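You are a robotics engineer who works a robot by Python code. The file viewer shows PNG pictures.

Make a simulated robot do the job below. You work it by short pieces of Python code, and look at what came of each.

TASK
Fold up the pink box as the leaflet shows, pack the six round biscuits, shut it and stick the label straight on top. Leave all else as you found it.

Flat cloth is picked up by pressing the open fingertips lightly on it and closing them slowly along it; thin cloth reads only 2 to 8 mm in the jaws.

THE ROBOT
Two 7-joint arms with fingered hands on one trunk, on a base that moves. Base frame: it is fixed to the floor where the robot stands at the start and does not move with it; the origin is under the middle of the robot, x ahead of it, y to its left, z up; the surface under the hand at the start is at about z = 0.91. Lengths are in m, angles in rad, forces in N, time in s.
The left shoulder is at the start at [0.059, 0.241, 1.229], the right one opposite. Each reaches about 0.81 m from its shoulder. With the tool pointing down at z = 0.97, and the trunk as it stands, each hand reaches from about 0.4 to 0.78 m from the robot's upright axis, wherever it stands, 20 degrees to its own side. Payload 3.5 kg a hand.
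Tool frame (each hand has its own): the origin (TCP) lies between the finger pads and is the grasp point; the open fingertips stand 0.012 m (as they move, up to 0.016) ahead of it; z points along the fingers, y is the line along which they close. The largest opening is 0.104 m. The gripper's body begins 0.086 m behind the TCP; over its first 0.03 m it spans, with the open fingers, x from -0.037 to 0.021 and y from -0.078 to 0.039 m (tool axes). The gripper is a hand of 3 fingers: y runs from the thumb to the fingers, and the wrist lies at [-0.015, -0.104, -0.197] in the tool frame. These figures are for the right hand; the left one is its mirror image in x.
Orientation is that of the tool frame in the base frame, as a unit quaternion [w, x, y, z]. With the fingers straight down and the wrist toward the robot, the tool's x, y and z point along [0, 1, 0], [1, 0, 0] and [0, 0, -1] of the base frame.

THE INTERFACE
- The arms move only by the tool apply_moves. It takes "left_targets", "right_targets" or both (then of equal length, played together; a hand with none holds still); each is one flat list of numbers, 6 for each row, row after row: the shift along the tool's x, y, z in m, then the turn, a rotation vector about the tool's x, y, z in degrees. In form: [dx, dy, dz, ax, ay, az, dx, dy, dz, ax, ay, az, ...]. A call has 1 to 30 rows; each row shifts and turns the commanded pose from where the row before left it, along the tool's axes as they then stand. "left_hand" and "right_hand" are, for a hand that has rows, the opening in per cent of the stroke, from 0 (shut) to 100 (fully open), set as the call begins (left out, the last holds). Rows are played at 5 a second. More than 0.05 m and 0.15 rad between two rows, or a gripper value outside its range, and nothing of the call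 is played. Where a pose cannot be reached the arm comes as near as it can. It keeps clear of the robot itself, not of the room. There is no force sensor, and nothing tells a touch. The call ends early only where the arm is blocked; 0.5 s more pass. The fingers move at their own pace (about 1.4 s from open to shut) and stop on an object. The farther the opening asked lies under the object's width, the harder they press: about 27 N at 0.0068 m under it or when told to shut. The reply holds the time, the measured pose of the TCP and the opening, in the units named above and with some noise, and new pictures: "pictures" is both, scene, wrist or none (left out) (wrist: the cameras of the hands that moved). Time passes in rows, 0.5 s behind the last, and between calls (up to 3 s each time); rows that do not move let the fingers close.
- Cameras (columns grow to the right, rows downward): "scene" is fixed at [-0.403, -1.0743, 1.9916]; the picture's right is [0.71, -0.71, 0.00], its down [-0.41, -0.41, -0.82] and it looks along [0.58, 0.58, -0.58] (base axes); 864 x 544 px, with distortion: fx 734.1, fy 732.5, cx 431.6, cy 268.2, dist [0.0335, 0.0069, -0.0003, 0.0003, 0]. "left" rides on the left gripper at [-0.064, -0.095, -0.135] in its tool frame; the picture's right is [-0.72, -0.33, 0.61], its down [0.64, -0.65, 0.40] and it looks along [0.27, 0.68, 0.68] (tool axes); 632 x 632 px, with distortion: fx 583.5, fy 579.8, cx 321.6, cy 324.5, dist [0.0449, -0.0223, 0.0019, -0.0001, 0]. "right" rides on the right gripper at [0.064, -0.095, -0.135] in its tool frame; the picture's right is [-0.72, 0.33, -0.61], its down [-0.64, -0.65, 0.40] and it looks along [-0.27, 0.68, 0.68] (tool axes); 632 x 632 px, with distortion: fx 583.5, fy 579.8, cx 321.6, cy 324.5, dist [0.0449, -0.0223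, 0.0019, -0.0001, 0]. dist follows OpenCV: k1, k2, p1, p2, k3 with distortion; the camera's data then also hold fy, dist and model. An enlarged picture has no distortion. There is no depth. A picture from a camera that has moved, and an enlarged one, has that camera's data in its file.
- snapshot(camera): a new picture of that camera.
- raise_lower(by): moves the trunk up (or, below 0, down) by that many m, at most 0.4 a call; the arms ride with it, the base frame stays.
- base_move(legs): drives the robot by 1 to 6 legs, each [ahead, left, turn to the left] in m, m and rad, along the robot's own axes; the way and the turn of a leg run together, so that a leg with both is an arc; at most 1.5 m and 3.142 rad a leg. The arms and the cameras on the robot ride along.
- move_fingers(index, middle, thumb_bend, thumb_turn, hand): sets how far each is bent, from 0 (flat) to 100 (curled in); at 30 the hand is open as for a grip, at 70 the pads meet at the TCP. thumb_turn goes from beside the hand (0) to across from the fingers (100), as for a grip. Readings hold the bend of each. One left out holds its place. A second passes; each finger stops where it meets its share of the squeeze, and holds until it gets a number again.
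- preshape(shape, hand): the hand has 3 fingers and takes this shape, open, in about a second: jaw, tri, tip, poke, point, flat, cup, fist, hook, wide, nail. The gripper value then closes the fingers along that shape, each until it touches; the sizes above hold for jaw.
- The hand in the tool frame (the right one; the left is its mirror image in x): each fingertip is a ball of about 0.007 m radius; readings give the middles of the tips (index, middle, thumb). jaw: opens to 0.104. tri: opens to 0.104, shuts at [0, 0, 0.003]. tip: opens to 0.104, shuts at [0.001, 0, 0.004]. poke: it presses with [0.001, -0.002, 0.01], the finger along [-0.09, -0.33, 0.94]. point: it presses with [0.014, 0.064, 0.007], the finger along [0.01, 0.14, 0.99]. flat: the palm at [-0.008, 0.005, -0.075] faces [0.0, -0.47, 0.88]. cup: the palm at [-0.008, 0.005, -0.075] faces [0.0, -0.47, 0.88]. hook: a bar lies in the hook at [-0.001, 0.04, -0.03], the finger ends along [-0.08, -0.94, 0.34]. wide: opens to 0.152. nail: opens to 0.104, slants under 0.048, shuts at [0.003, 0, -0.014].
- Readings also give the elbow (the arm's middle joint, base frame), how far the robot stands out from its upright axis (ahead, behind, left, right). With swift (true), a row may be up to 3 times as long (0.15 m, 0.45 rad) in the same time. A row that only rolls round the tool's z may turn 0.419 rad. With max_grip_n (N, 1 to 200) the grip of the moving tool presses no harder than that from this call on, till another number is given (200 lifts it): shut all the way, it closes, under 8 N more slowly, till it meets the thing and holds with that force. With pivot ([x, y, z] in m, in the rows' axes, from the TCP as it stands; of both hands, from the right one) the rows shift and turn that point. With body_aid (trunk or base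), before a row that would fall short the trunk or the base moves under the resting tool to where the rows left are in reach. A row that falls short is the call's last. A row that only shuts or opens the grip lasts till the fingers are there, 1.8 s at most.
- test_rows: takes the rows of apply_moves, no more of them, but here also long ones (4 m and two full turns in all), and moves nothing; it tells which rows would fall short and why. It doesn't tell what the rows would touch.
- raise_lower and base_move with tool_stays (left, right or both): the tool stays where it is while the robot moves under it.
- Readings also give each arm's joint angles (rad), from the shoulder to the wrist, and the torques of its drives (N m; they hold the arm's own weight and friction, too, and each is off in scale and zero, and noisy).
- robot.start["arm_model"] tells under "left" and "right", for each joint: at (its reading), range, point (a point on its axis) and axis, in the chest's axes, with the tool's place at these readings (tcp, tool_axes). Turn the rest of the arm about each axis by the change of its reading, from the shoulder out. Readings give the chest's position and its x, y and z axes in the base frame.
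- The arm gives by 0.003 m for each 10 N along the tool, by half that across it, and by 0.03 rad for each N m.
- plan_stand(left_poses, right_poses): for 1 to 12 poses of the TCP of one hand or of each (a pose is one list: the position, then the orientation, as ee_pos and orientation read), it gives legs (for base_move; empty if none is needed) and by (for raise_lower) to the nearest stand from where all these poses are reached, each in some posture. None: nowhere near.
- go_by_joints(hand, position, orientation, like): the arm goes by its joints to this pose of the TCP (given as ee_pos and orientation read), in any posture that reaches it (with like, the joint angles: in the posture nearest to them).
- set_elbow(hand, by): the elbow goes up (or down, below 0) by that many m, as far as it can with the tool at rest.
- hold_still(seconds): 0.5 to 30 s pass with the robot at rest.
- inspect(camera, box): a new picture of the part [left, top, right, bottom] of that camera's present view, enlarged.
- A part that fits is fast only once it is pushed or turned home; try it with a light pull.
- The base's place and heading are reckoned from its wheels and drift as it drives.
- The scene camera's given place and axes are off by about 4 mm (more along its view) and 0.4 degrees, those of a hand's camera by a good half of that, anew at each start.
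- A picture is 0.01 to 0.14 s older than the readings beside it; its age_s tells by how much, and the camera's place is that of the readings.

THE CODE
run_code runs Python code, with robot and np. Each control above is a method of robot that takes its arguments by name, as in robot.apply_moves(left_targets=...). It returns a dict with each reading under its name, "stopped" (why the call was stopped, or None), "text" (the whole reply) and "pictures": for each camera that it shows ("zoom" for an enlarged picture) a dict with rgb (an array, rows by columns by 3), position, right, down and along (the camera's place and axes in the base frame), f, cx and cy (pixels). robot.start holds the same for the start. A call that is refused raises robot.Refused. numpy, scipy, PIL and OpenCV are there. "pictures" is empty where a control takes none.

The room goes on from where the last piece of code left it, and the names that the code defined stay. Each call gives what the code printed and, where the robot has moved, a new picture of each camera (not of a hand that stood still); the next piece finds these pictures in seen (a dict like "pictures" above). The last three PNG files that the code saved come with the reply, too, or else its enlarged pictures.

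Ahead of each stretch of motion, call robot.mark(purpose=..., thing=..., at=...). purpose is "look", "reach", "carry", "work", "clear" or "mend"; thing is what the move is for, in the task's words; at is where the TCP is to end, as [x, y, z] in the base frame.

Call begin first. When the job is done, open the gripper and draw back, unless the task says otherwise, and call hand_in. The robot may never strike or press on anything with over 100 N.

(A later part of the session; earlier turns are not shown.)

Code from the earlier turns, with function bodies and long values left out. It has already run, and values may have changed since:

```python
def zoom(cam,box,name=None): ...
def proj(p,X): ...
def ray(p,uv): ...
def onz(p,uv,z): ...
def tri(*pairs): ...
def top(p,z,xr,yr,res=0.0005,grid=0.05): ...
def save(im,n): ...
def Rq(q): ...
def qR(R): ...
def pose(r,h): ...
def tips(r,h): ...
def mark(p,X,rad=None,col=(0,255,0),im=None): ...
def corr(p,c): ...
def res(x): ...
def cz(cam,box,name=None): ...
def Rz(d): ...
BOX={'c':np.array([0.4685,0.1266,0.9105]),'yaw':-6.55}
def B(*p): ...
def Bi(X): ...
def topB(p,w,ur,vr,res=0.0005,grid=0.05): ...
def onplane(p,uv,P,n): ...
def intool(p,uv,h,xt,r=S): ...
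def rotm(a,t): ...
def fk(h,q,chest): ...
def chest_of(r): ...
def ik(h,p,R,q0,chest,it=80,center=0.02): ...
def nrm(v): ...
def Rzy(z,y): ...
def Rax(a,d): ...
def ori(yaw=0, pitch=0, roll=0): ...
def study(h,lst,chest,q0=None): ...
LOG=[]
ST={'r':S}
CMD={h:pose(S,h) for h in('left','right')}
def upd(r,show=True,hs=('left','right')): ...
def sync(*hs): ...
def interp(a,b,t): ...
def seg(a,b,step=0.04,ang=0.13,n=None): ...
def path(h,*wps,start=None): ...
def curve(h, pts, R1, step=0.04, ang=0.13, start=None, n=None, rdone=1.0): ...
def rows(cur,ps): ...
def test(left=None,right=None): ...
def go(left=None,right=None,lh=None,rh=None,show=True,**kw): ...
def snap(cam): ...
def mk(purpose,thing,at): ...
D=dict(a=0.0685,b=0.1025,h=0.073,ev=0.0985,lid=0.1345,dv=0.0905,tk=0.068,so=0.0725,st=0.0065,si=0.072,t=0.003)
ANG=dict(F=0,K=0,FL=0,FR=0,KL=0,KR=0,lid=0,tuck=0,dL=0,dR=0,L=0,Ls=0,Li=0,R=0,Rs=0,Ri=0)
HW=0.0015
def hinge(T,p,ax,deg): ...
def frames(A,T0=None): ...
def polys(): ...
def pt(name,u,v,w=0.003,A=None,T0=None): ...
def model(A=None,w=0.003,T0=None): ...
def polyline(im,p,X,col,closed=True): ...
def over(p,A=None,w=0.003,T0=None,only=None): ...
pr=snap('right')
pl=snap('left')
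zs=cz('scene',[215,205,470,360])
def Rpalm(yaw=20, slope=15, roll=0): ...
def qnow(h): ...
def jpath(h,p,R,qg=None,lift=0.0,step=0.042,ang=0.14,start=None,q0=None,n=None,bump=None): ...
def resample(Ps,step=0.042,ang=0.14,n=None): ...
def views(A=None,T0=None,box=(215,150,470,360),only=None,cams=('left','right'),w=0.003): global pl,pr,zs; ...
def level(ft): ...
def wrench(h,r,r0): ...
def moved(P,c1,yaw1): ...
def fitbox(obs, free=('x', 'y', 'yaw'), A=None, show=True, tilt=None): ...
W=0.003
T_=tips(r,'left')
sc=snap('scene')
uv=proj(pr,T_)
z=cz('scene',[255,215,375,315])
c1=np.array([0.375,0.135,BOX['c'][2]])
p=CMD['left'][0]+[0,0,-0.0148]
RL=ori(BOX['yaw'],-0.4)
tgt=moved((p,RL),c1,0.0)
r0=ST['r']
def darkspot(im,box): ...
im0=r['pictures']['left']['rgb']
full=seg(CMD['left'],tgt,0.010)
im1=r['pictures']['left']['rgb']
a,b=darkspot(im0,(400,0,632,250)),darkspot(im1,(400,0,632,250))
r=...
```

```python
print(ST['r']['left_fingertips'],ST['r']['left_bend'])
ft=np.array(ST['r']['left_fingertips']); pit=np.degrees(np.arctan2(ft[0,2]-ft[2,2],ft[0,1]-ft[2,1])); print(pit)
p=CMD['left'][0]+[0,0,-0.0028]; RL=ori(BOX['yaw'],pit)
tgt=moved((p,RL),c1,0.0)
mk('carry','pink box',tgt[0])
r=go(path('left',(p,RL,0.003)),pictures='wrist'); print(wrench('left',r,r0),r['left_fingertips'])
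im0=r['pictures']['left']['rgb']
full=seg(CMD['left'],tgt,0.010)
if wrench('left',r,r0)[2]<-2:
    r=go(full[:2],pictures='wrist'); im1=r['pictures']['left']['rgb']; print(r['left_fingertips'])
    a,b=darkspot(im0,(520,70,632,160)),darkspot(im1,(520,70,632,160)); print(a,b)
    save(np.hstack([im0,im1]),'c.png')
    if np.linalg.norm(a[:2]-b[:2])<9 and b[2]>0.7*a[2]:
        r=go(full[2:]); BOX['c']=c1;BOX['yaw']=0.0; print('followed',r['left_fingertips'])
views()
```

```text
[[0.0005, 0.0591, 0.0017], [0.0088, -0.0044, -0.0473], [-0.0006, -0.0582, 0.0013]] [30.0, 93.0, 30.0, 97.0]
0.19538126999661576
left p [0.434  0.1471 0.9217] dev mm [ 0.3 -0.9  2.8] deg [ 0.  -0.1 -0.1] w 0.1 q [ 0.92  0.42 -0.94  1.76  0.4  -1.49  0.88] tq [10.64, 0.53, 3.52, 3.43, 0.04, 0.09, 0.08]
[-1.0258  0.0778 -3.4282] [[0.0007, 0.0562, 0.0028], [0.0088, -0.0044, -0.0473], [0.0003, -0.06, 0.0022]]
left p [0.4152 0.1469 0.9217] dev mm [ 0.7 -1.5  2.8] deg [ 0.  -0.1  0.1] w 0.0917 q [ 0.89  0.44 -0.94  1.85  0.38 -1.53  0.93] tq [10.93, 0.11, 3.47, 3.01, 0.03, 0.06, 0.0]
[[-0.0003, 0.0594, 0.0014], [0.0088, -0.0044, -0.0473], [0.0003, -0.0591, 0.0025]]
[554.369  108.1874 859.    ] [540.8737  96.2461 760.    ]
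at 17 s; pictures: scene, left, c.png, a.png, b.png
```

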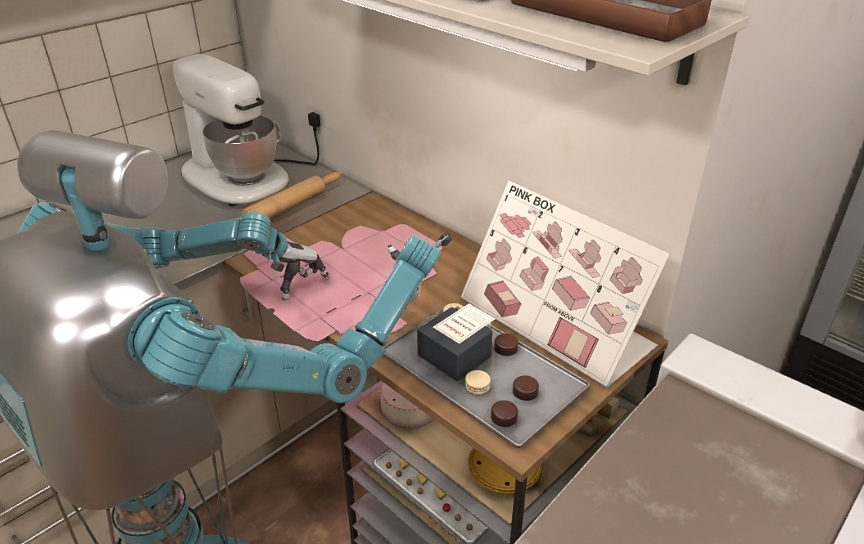

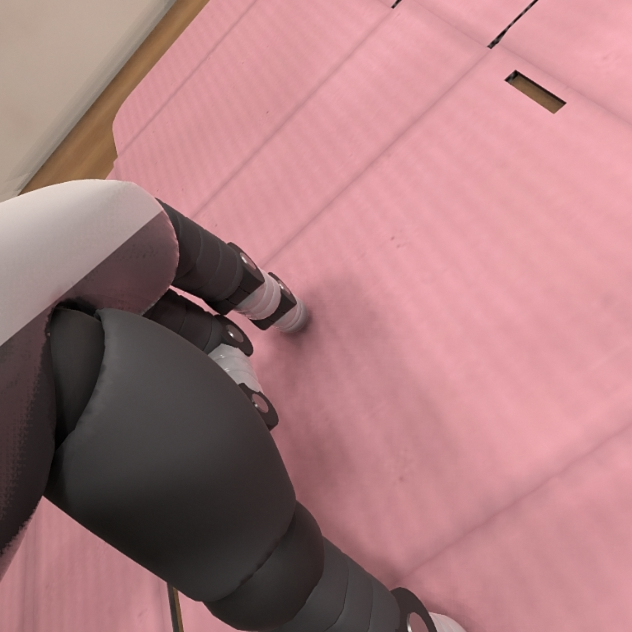

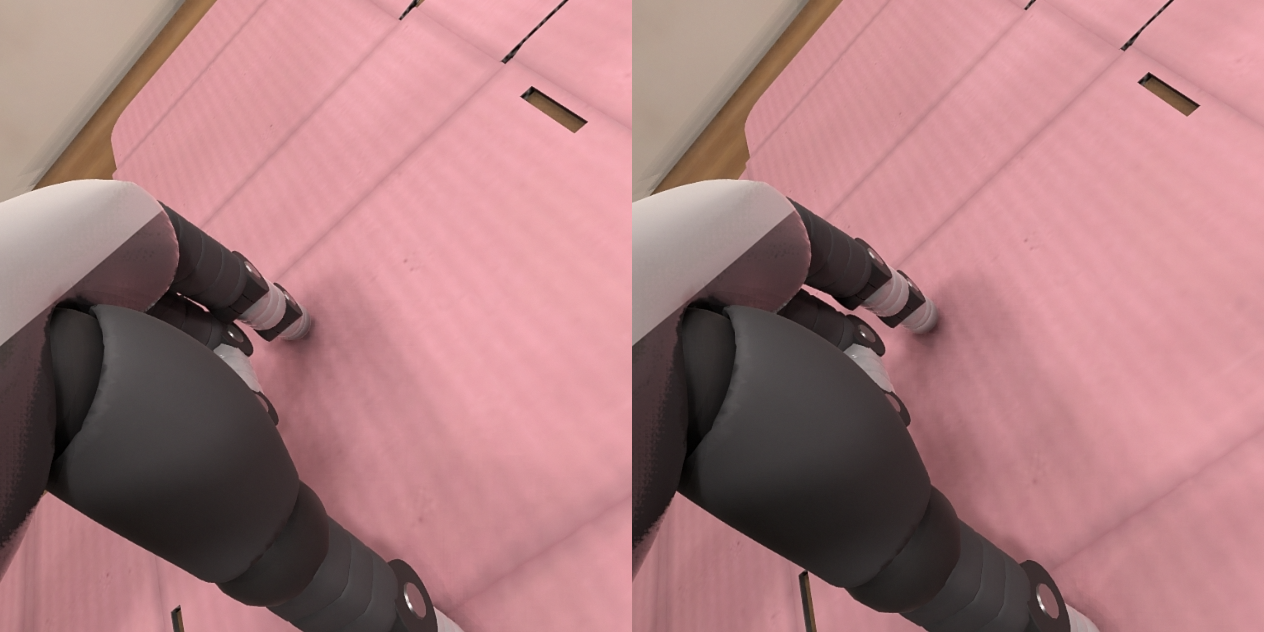

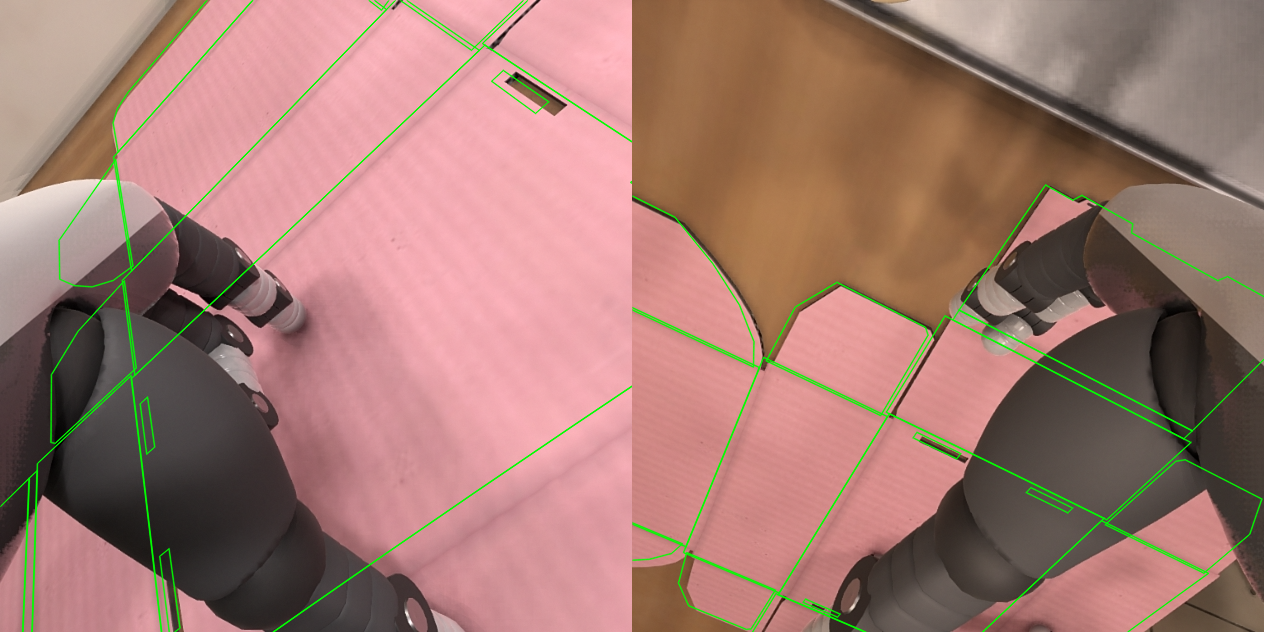

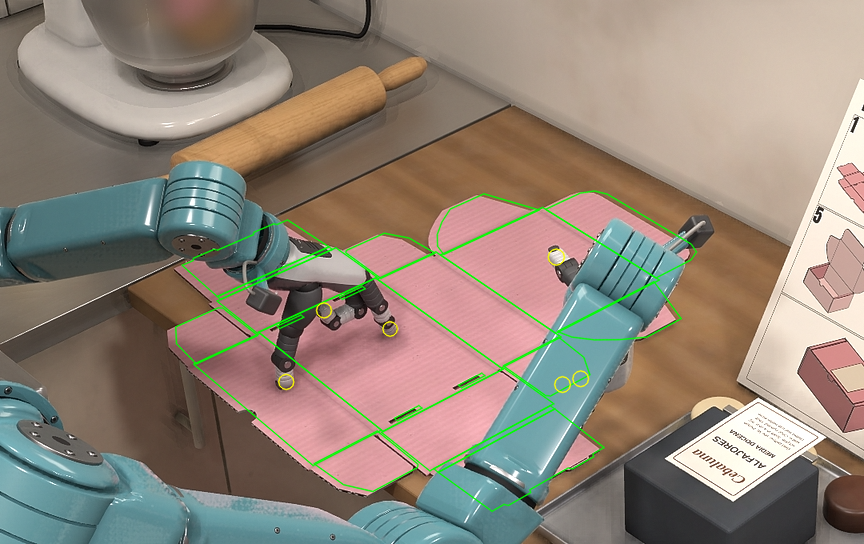

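```python
obs=[(pr,'KR',(.123,-.164,W),(210,284)),(pr,'KR',(.1365,-.1395,W),(168,308)),(pr,'Ri',(.063,-.2535,W),(421,188)),(pr,'dR',(.202,-.1555,W),(50,217)),
     (zs,'dL',(.247,.1555,W),(477,195)),(zs,'FR',(-.123,-.164,W),(362,495)),(zs,'FL',(-.123,.164,W),(168,347))]
obs+=[(pl,'base',(.0225,.099,W),(566,103)),(pl,'base',(.05,.099,W),(516,71)),(pl,'base',(.05,.094,W),(505,81))]
fitbox(obs,('x','y','yaw'))
print(Bi(tips(ST['r'],'left')))
views()
```

```text
c [0.4132 0.0439 0.9105] yaw 5.79 {} res mm [ 56.8  52.5  74.2  44.6  41.4  84.9  54.5 106.3 110.1 102.1]
[[ 0.0711  0.0934  0.0101]
 [ 0.009   0.1116  0.0585]
 [-0.0461  0.1111  0.0084]]
at 19 s; pictures: a.png, b.png
```

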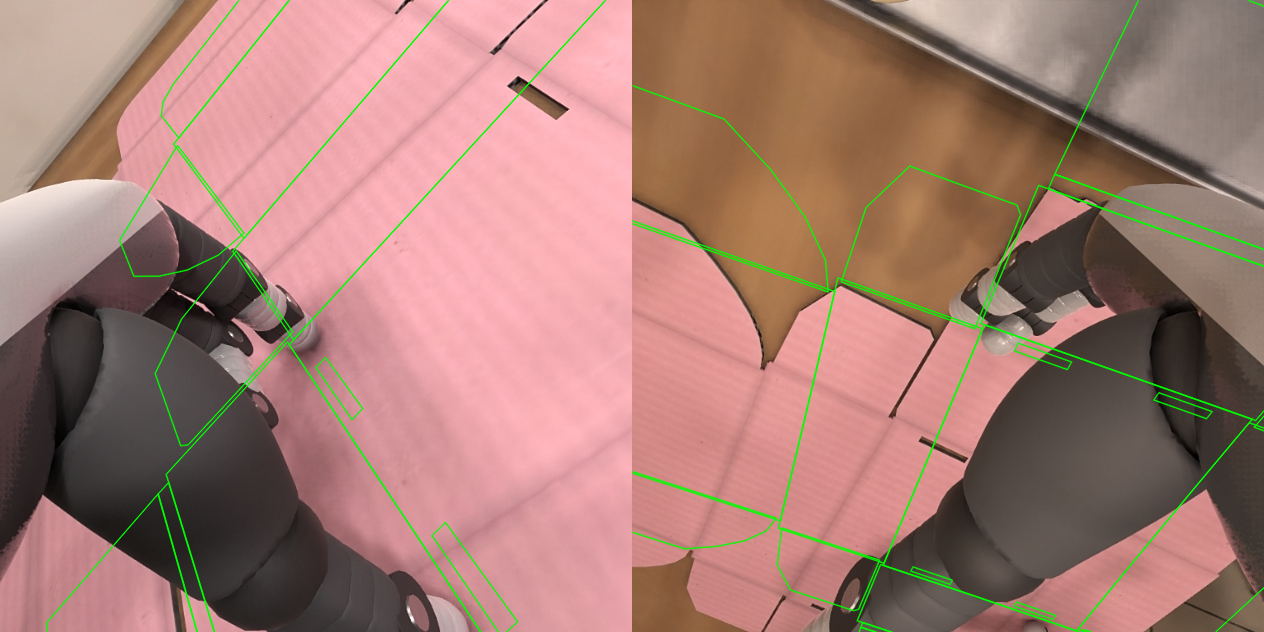

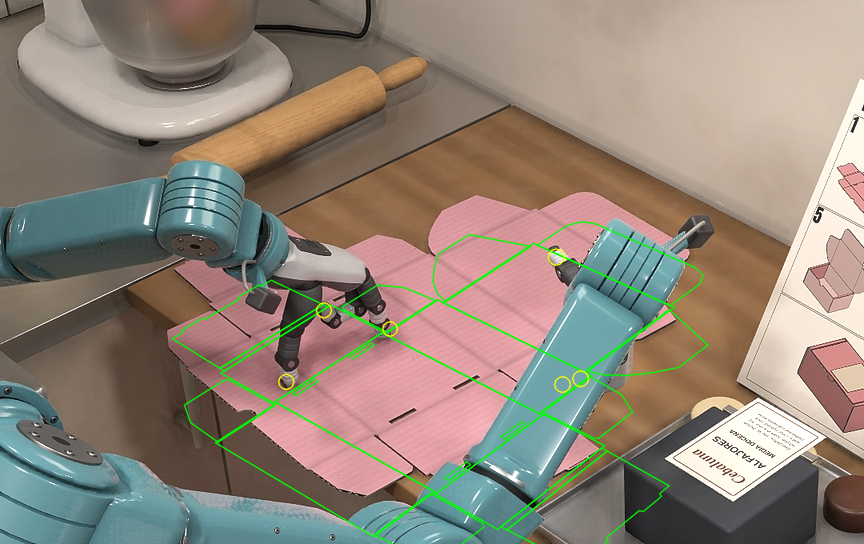

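```python
BOX['c']=np.array([0.444,0.133,0.9097]);BOX['yaw']=-3
obs=[(pr,'KR',(.123,-.164,W),(210,284)),(pr,'KR',(.1365,-.1395,W),(168,310)),(pr,'Ri',(.063,-.2535,W),(420,188)),(pr,'dR',(.202,-.1555,W),(52,220)),
     (zs,'dL',(.247,.1555,W),(477,195)),(zs,'FR',(-.123,-.164,W),(361,496)),(zs,'FL',(-.123,.164,W),(167,348))]
obs+=[(pl,'base',(.0225,-.099,W),(569,109)),(pl,'base',(.05,-.099,W),(518,76)),(pl,'base',(.05,-.094,W),(507,86))]
fitbox(obs,('x','y','yaw'))
# right hand: hold with the backs of the fingertips
ftR=np.array(ST['r']['right_fingertips'])
RH=Rpalm(20,24); fm=(ftR[0]+ftR[1])/2
print('tips rel',(ftR-fm)@RH.T)
tipR=B(0.0,-0.072,0.003+0.0095+0.008); pH=tipR-RH@fm
R_=curve('right',[CMD['right'][0]+[-0.03,0.07,0.01],pH],RH,step=0.03)
test(None,R_)
# left hand: thumb under the front wall
TH=np.array([0.0006,-0.0334,0.0031])
def frontpose(th,v=0.045,rho=0.060,off=0.0085,pitch=None):
    t=np.radians(th); e=np.array([-np.cos(t),0,np.sin(t)]); n=np.array([np.sin(t),0,np.cos(t)])
    c=B(np.array([-D['a'],v,HW])+rho*e-off*n)
    R=ori(BOX['yaw'],42*(1-min(th,100)/90) if pitch is None else pitch); return (c-R@TH,R)
P0_=frontpose(0,off=0.014)
up=(CMD['left'][0]+[0,0,0.02],CMD['left'][1])
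pre=(P0_[0]+Rz(BOX['yaw'])@[-0.032,0,0],P0_[1])
L_=curve('left',[pre[0]+[0.0,0,0.06],pre[0]+[-0.01,0,0.05],pre[0]],pre[1],start=up,step=0.03,rdone=0.8)
for p,R in L_: print(p,Bi(p+R@TH),Bi(p+R@[0,0.033,0.004]))
arc=[frontpose(t) for t in range(0,116,8)]
test([up]+L_+[P0_]+arc)
study('left',[('pre',)+pre,('90',)+frontpose(90)],chest_of(ST['r']),qnow('left'))
```

```text
c [0.4426 0.1305 0.9097] yaw -2.33 {} res mm [ 2.3  2.6  1.1  2.1  4.1  8.6 13.3  1.   1.7  1.6]
tips rel [[ 0.0079 -0.0033  0.0008]
 [-0.0079  0.0033 -0.0008]
 [ 0.0177  0.0433  0.1082]]
right 6 every row is in reach
right fingertips at the last pose, as now bent (base frame): [[0.448, 0.056, 0.929], [0.432, 0.063, 0.928], [0.458, 0.102, 1.037]]
[0.397  0.1536 0.9457] [-0.0794  0.0219  0.0291] [-0.0133  0.021   0.0359]
[0.3793 0.1588 0.9523] [-0.0962  0.0263  0.0319] [-0.0314  0.0255  0.0463]
[0.3614 0.1639 0.9583] [-0.1128  0.0307  0.0343] [-0.05   0.03   0.056]
[0.3433 0.1691 0.9633] [-0.1294  0.0351  0.036 ] [-0.0694  0.0344  0.0646]
[0.3247 0.1742 0.966 ] [-0.146   0.0395  0.0355] [-0.0897  0.0388  0.0708]
[0.3075 0.179  0.9599] [-0.1608  0.0435  0.0266] [-0.1089  0.0429  0.068 ]
[0.3039 0.1804 0.9412] [-0.1634  0.0448  0.0068] [-0.1134  0.0442  0.0506]
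[0.3068 0.1805 0.9219] [-0.1605  0.045  -0.0125] [-0.1106  0.0444  0.0313]
left 25 every row is in reach
left fingertips at the last pose, as now bent (base frame): [[0.474, 0.173, 0.962], [0.424, 0.184, 1.018], [0.367, 0.176, 0.973]]
pre            err 0.000 0.00 margin 0.19 q [ 0.17  0.7  -1.    2.32 -0.88 -1.17  1.33] elb [-0.02  0.46  0.98] wr [0.1 0.2 1. ]
90             err 0.000 0.00 margin 0.43 q [ 1.11  0.62 -1.07  1.99  0.61 -1.57  1.06] elb [0.17 0.44 1.1 ] wr [0.3  0.2  1.17]
at 21 s; pictures: scene, left
```

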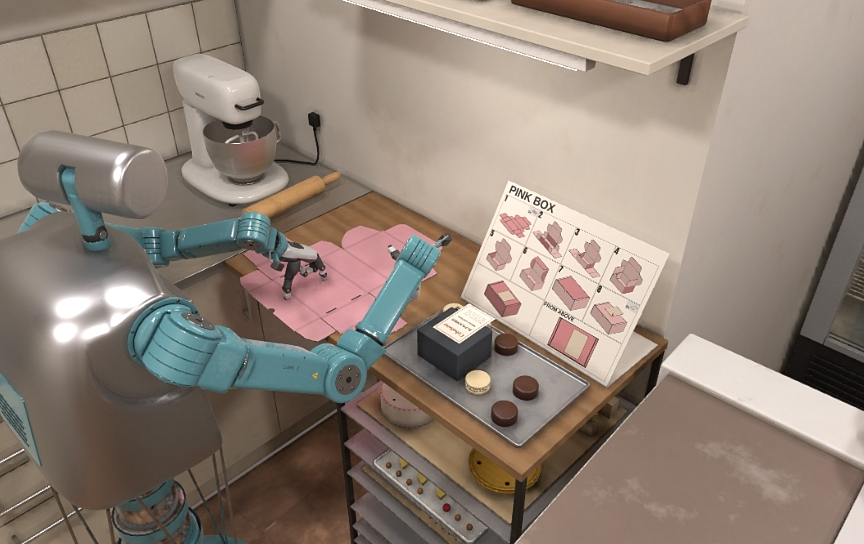

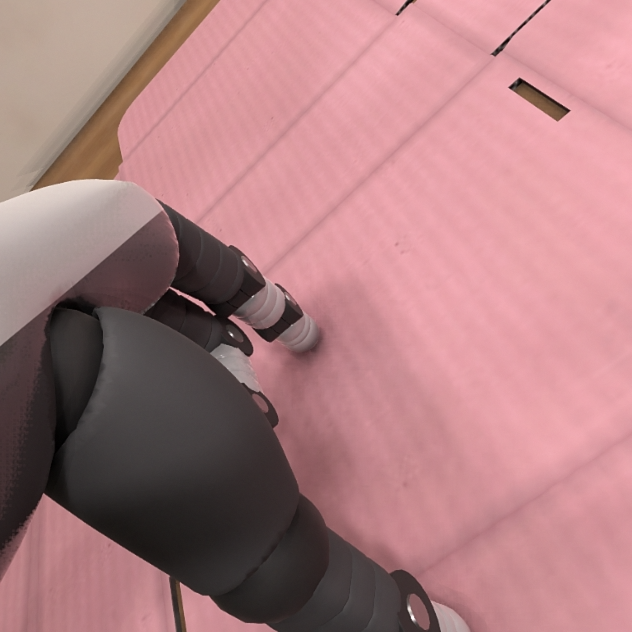

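```python
sc=snap('scene')
print('counter edge',onz(sc,(222,262),0.905),onz(sc,(0,351),0.905))
mk('clear','pink box',CMD['left'][0]+[0,0,0.05])
r=upd(robot.raise_lower(by=0.05),False); print(r['chest position'],r['chest axes'],r['left_ee_pos'],r['right_ee_pos'])
r=upd(robot.preshape(shape='jaw',hand='left'),False)
pa={h:(np.array(LOG[-1][h+'_ee_pos'])+np.array(LOG[-2][h+'_ee_pos']))/2 for h in CMD}
for h in CMD: print(h,pa[h]-CMD[h][0]); CMD[h]=(pa[h],pose(r,h)[1])
views()
```

```text
counter edge [0.3415 0.4064 0.905 ] [-0.1828  0.456   0.905 ]
[-0.0834, 0.041, 1.2814] [[0.9971, 0.001, -0.0755], [-0.001, 1.0, 0.0], [0.0755, 0.0001, 0.9971]] [0.415, 0.1474, 0.9694] [0.506, -0.0738, 1.0707]
left [ 0.0005 -0.001   0.0505]
right [-0.      0.0012  0.0479]
at 26 s; pictures: scene, right, left, a.png, b.png
```

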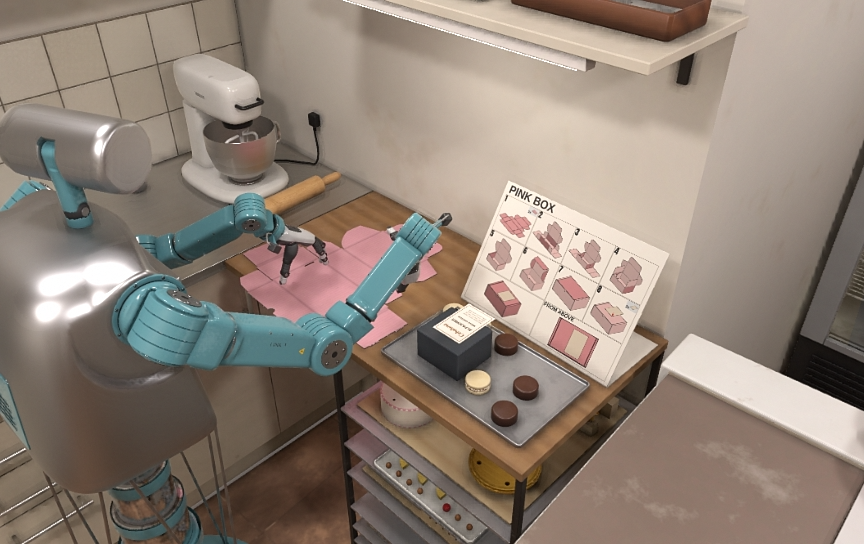

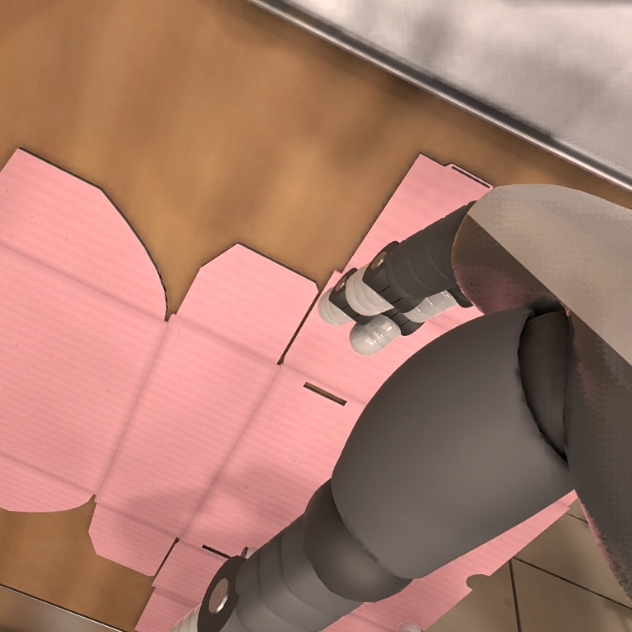

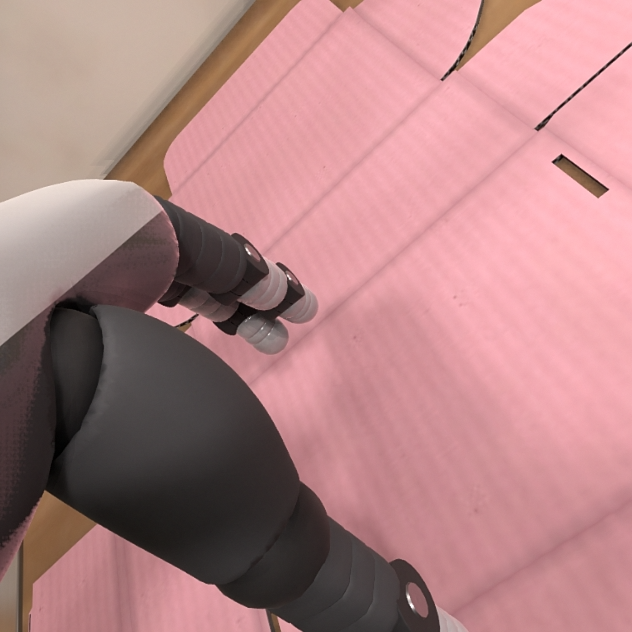

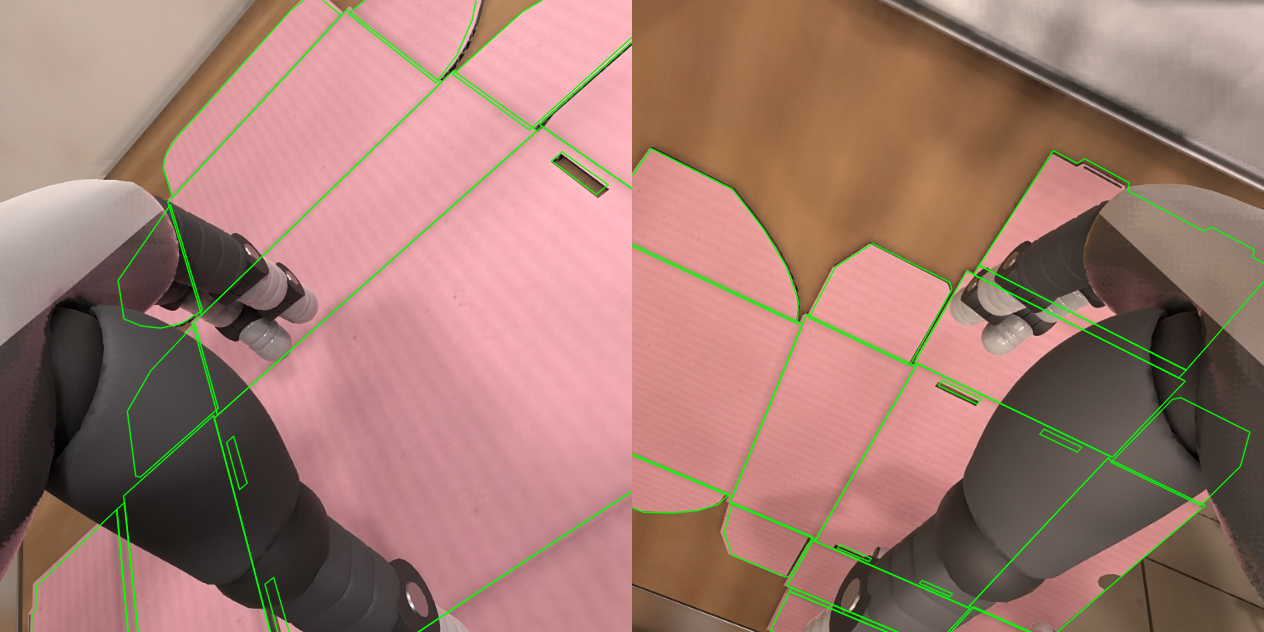

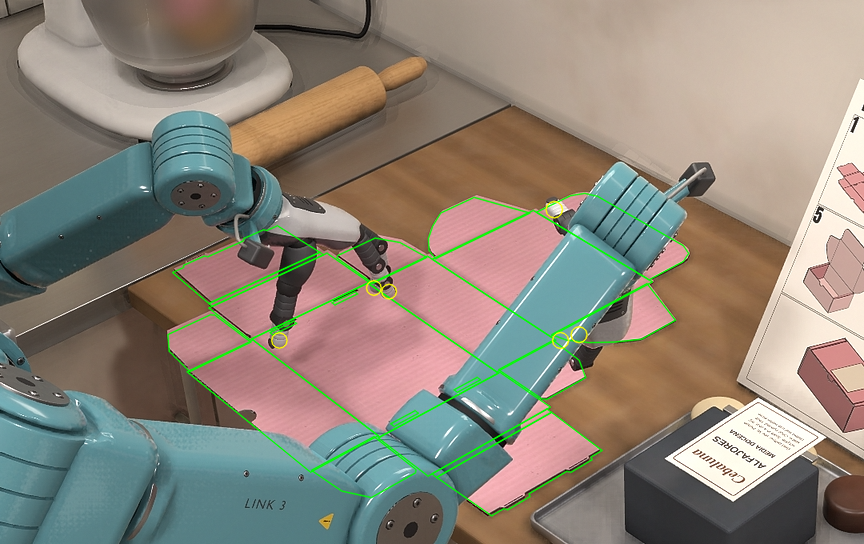

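```python
P0_=frontpose(0,off=0.014,rho=0.062)
pre=(P0_[0]+Rz(BOX['yaw'])@[-0.033,0,0],P0_[1])
L_=curve('left',[pre[0]+[0.0,0,0.07],pre[0]+[-0.012,0,0.055],pre[0]],pre[1],step=0.025,rdone=0.8)
for p,R in L_: print(Bi(p+R@TH),Bi(p+R@[0,0.033,0.004]))
tipR=B(0.0,-0.072,0.003+0.0095+0.007); pH=tipR-RH@fm
R_=curve('right',[pH+[0.01,-0.02,0.07],pH],RH,n=len(L_))
test(L_,R_)
mk('reach','pink box',P0_[0])
r=go(L_,R_,lh=48,rh=100); r0=r
print(r['left_elbow'],Bi(tips(r,'left')),Bi(tips(r,'right')))
views()
```

```text
[-0.0835  0.0221  0.0563] [-0.0176  0.0213  0.0644]
[-0.105   0.0277  0.0556] [-0.0407  0.027   0.0722]
[-0.1261  0.0332  0.0538] [-0.0645  0.0325  0.0785]
[-0.1468  0.0386  0.0491] [-0.0889  0.0379  0.0817]
[-0.1641  0.0431  0.0353] [-0.1109  0.0425  0.0751]
[-0.1671  0.0447  0.0109] [-0.1172  0.0441  0.0546]
[-0.1635  0.045  -0.0125] [-0.1136  0.0444  0.0313]
left 7 every row is in reach
left fingertips at the last pose, as now bent (base frame): [[0.349, 0.173, 0.959], [0.35, 0.19, 0.958], [0.261, 0.183, 0.881]]
right 7 every row is in reach
right fingertips at the last pose, as now bent (base frame): [[0.449, 0.055, 0.93], [0.433, 0.062, 0.929], [0.459, 0.101, 1.038]]
left p [0.3044 0.1809 0.9225] dev mm [0.6 0.3 0.6] deg [0.2 0.2 0.1] w 0.0498 q [-0.06  0.55 -0.8   2.13 -1.   -0.91  1.34] tq [3.81, 0.85, 2.21, 5.74, -0.61, 0.25, 0.03]
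right p [0.4479 0.0775 0.9858] dev mm [-0.9  0.4  1.4] deg [-0.1 -0.3 -0.1] w 0.1035 q [ 0.84  0.04 -0.61  1.34  0.74 -1.53  2.6 ] tq [16.87, -2.75, 1.97, 4.23, 0.15, 0.16, -0.12]
[-0.0782, 0.4229, 1.0116] [[-0.1129  0.0387  0.0299]
 [-0.1141  0.056   0.0319]
 [-0.1632  0.0446 -0.0115]] [[ 0.0073 -0.0747  0.0217]
 [-0.0087 -0.0687  0.0201]
 [ 0.0148 -0.0276  0.1291]]
at 30 s; pictures: scene, right, left, a.png, b.png
```

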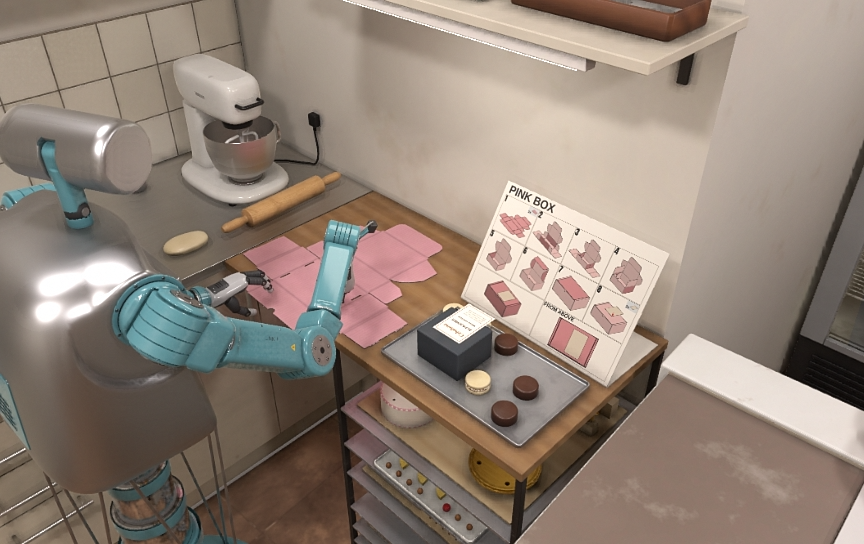

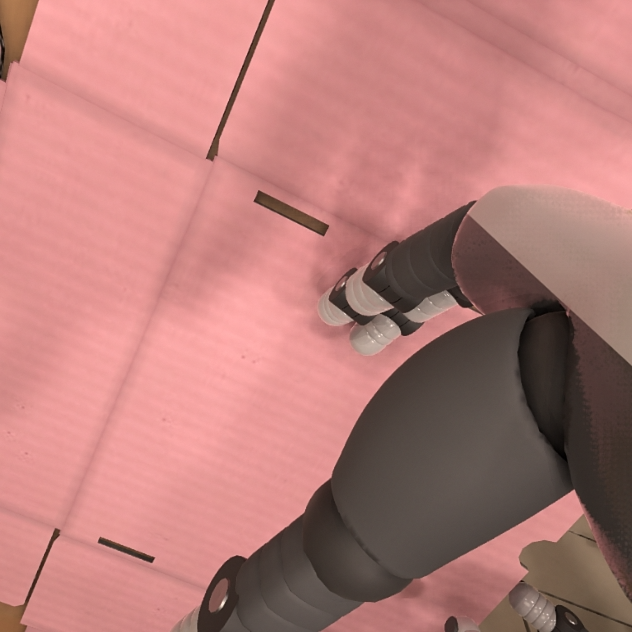

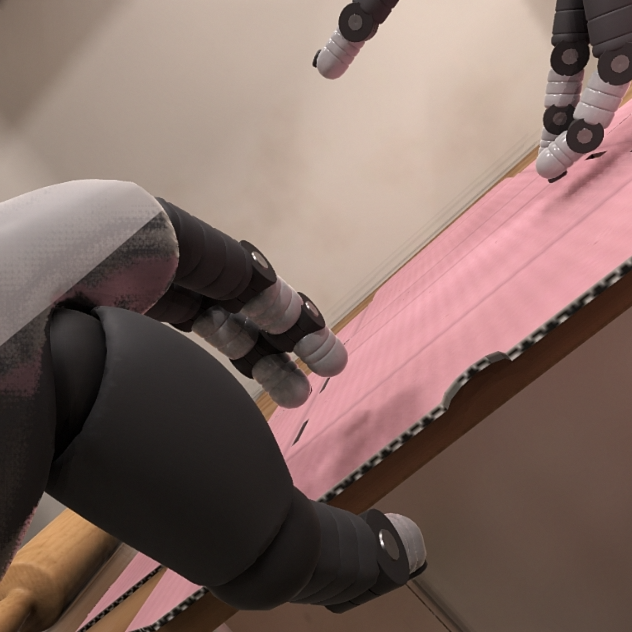

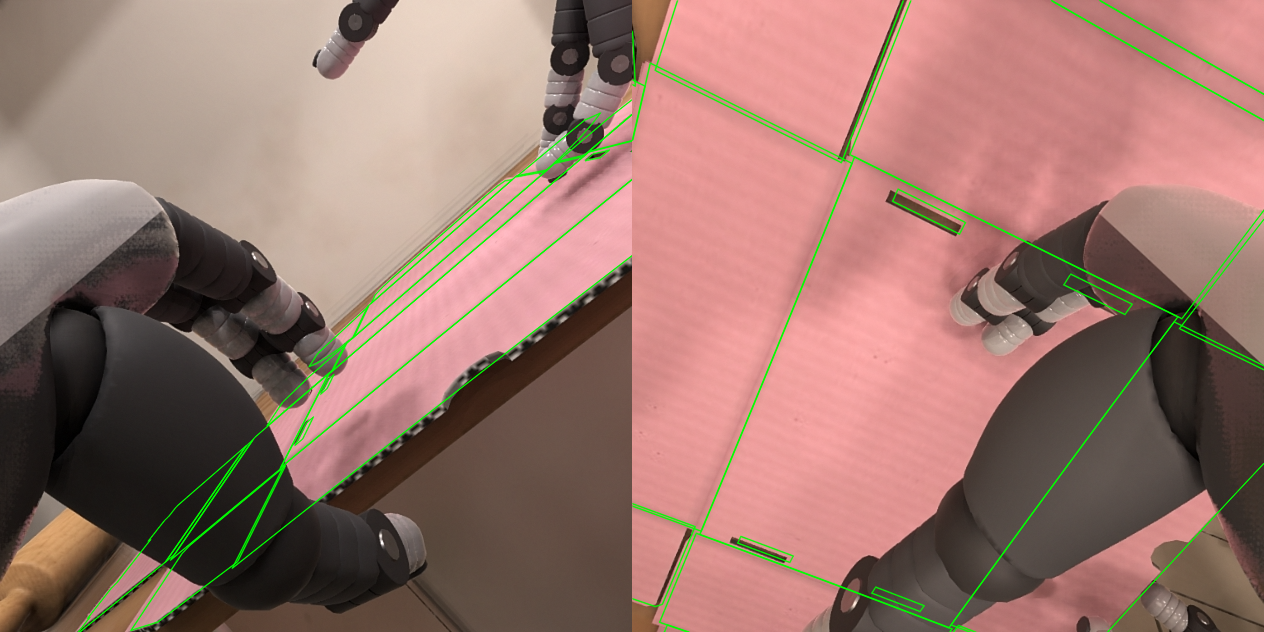

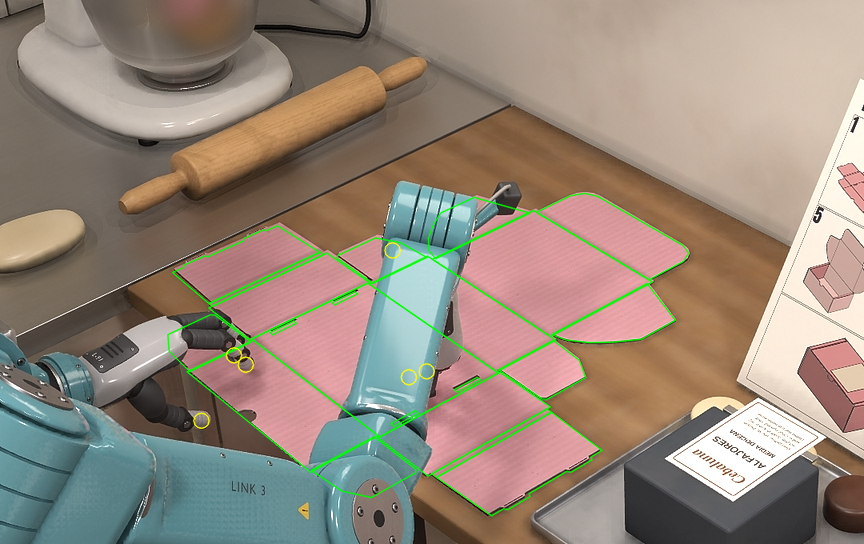

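```python
z=cz('left',[500,90,632,222],'c.png')
RH=Rpalm(12,24)
tipR=B(0.02,-0.072,0.003+0.0085-0.003); pH=tipR-RH@fm
R_=path('right',(pH+[0,0,0.009],RH,0.012),(pH,RH,0.003))
L_=path('left',P0_+(0.008,))
mk('work','pink box',P0_[0])
r=go(L_,R_,lh=48,rh=100)
print(wrench('right',r,r0),r['right_fingertips'],Bi(tips(r,'left')),Bi(tips(r,'right')))
z=cz('left',[480,70,632,222],'b.png')
```

```text
left p [0.3363 0.1803 0.9222] dev mm [-0.4  1.   0.3] deg [0.2 0.2 0.1] w 0.0502 q [ 0.04  0.53 -0.79  2.06 -0.92 -0.89  1.32] tq [5.57, 1.65, 2.42, 5.9, -0.72, 0.29, 0.14]
right p [0.4681 0.0772 0.9746] dev mm [ 2.  -0.2  1.2] deg [-0.1 -0.1 -0.3] w 0.1033 q [ 0.94  0.   -0.6   1.1   0.82 -1.48  2.36] tq [16.63, -2.16, 1.22, 3.12, -0.01, -0.06, -0.02]
[ 0.079  -0.125  -2.0077] [[0.0063, 0.0582, 0.003], [-0.0113, 0.0582, 0.0038], [-0.0004, -0.0591, 0.0024]] [[-0.0811  0.0394  0.0296]
 [-0.0822  0.0567  0.0316]
 [-0.1313  0.0453 -0.0118]] [[ 0.0303 -0.074   0.0105]
 [ 0.0131 -0.0703  0.0102]
 [ 0.0317 -0.0263  0.1179]]
at 32 s; pictures: scene, right, left, c.png, b.png
```

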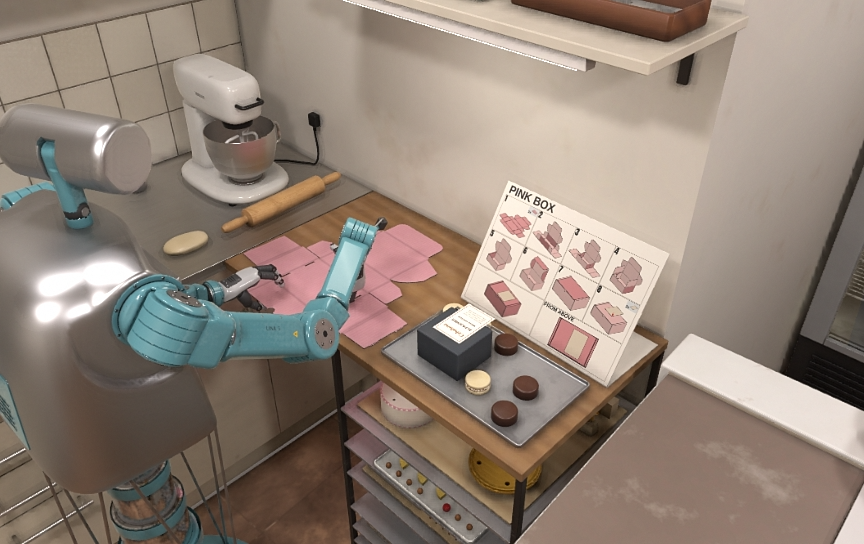

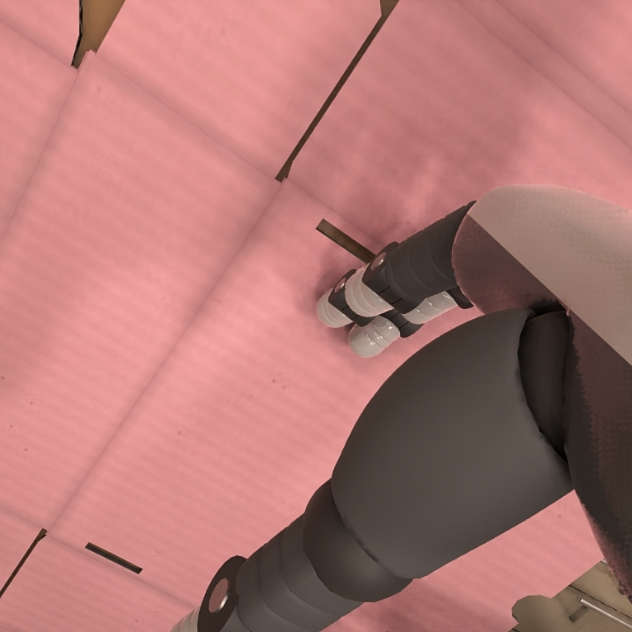

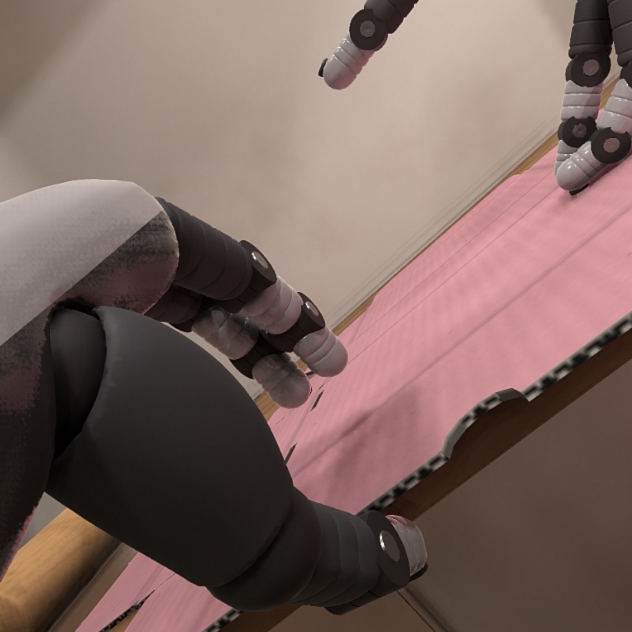

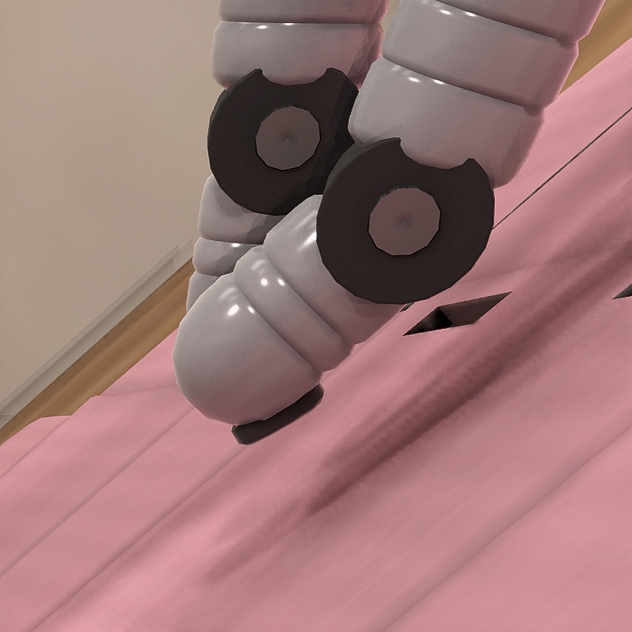

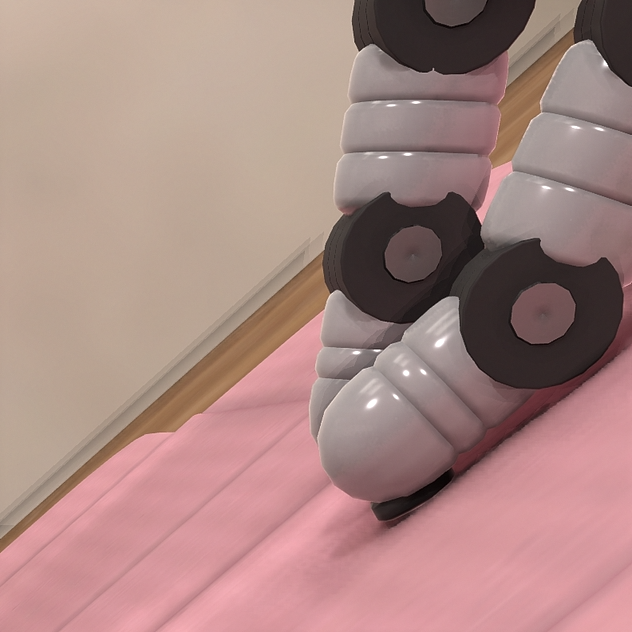

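```python
mk('work','pink box front wall',frontpose(112)[0])
L_=[frontpose(t) for t in range(0,57,7)]
R_=[(CMD['right'][0]+[0,0,-0.0012],CMD['right'][1])]
r=go(L_,R_)
print(wrench('right',r,r0),r['left_fingertips'])
ANG['F']=56
views()
```

```text
left p [0.3643 0.1794 0.968 ] dev mm [-2.3  1.3 -0.3] deg [-0.   0.2 -0.4] w 0.0493 q [ 0.43  0.49 -0.72  2.16 -0.03 -1.4   0.82] tq [10.81, -0.24, 4.04, 5.58, -0.85, 1.24, 0.28]
right p [0.4697 0.0778 0.9777] dev mm [3.6 0.4 5.5] deg [-0.  -0.7 -0.1] w 0.1039 q [ 0.94  0.   -0.6   1.1   0.82 -1.48  2.36] tq [9.96, -0.72, -0.15, 1.11, -0.21, -0.94, 0.0]
[ -1.0332   1.5087 -10.1777] [[-0.006, 0.0317, 0.0053], [0.0113, 0.0321, 0.0031], [0.0, -0.0311, 0.0035]]
at 34 s; pictures: scene, right, left, a.png, b.png
```

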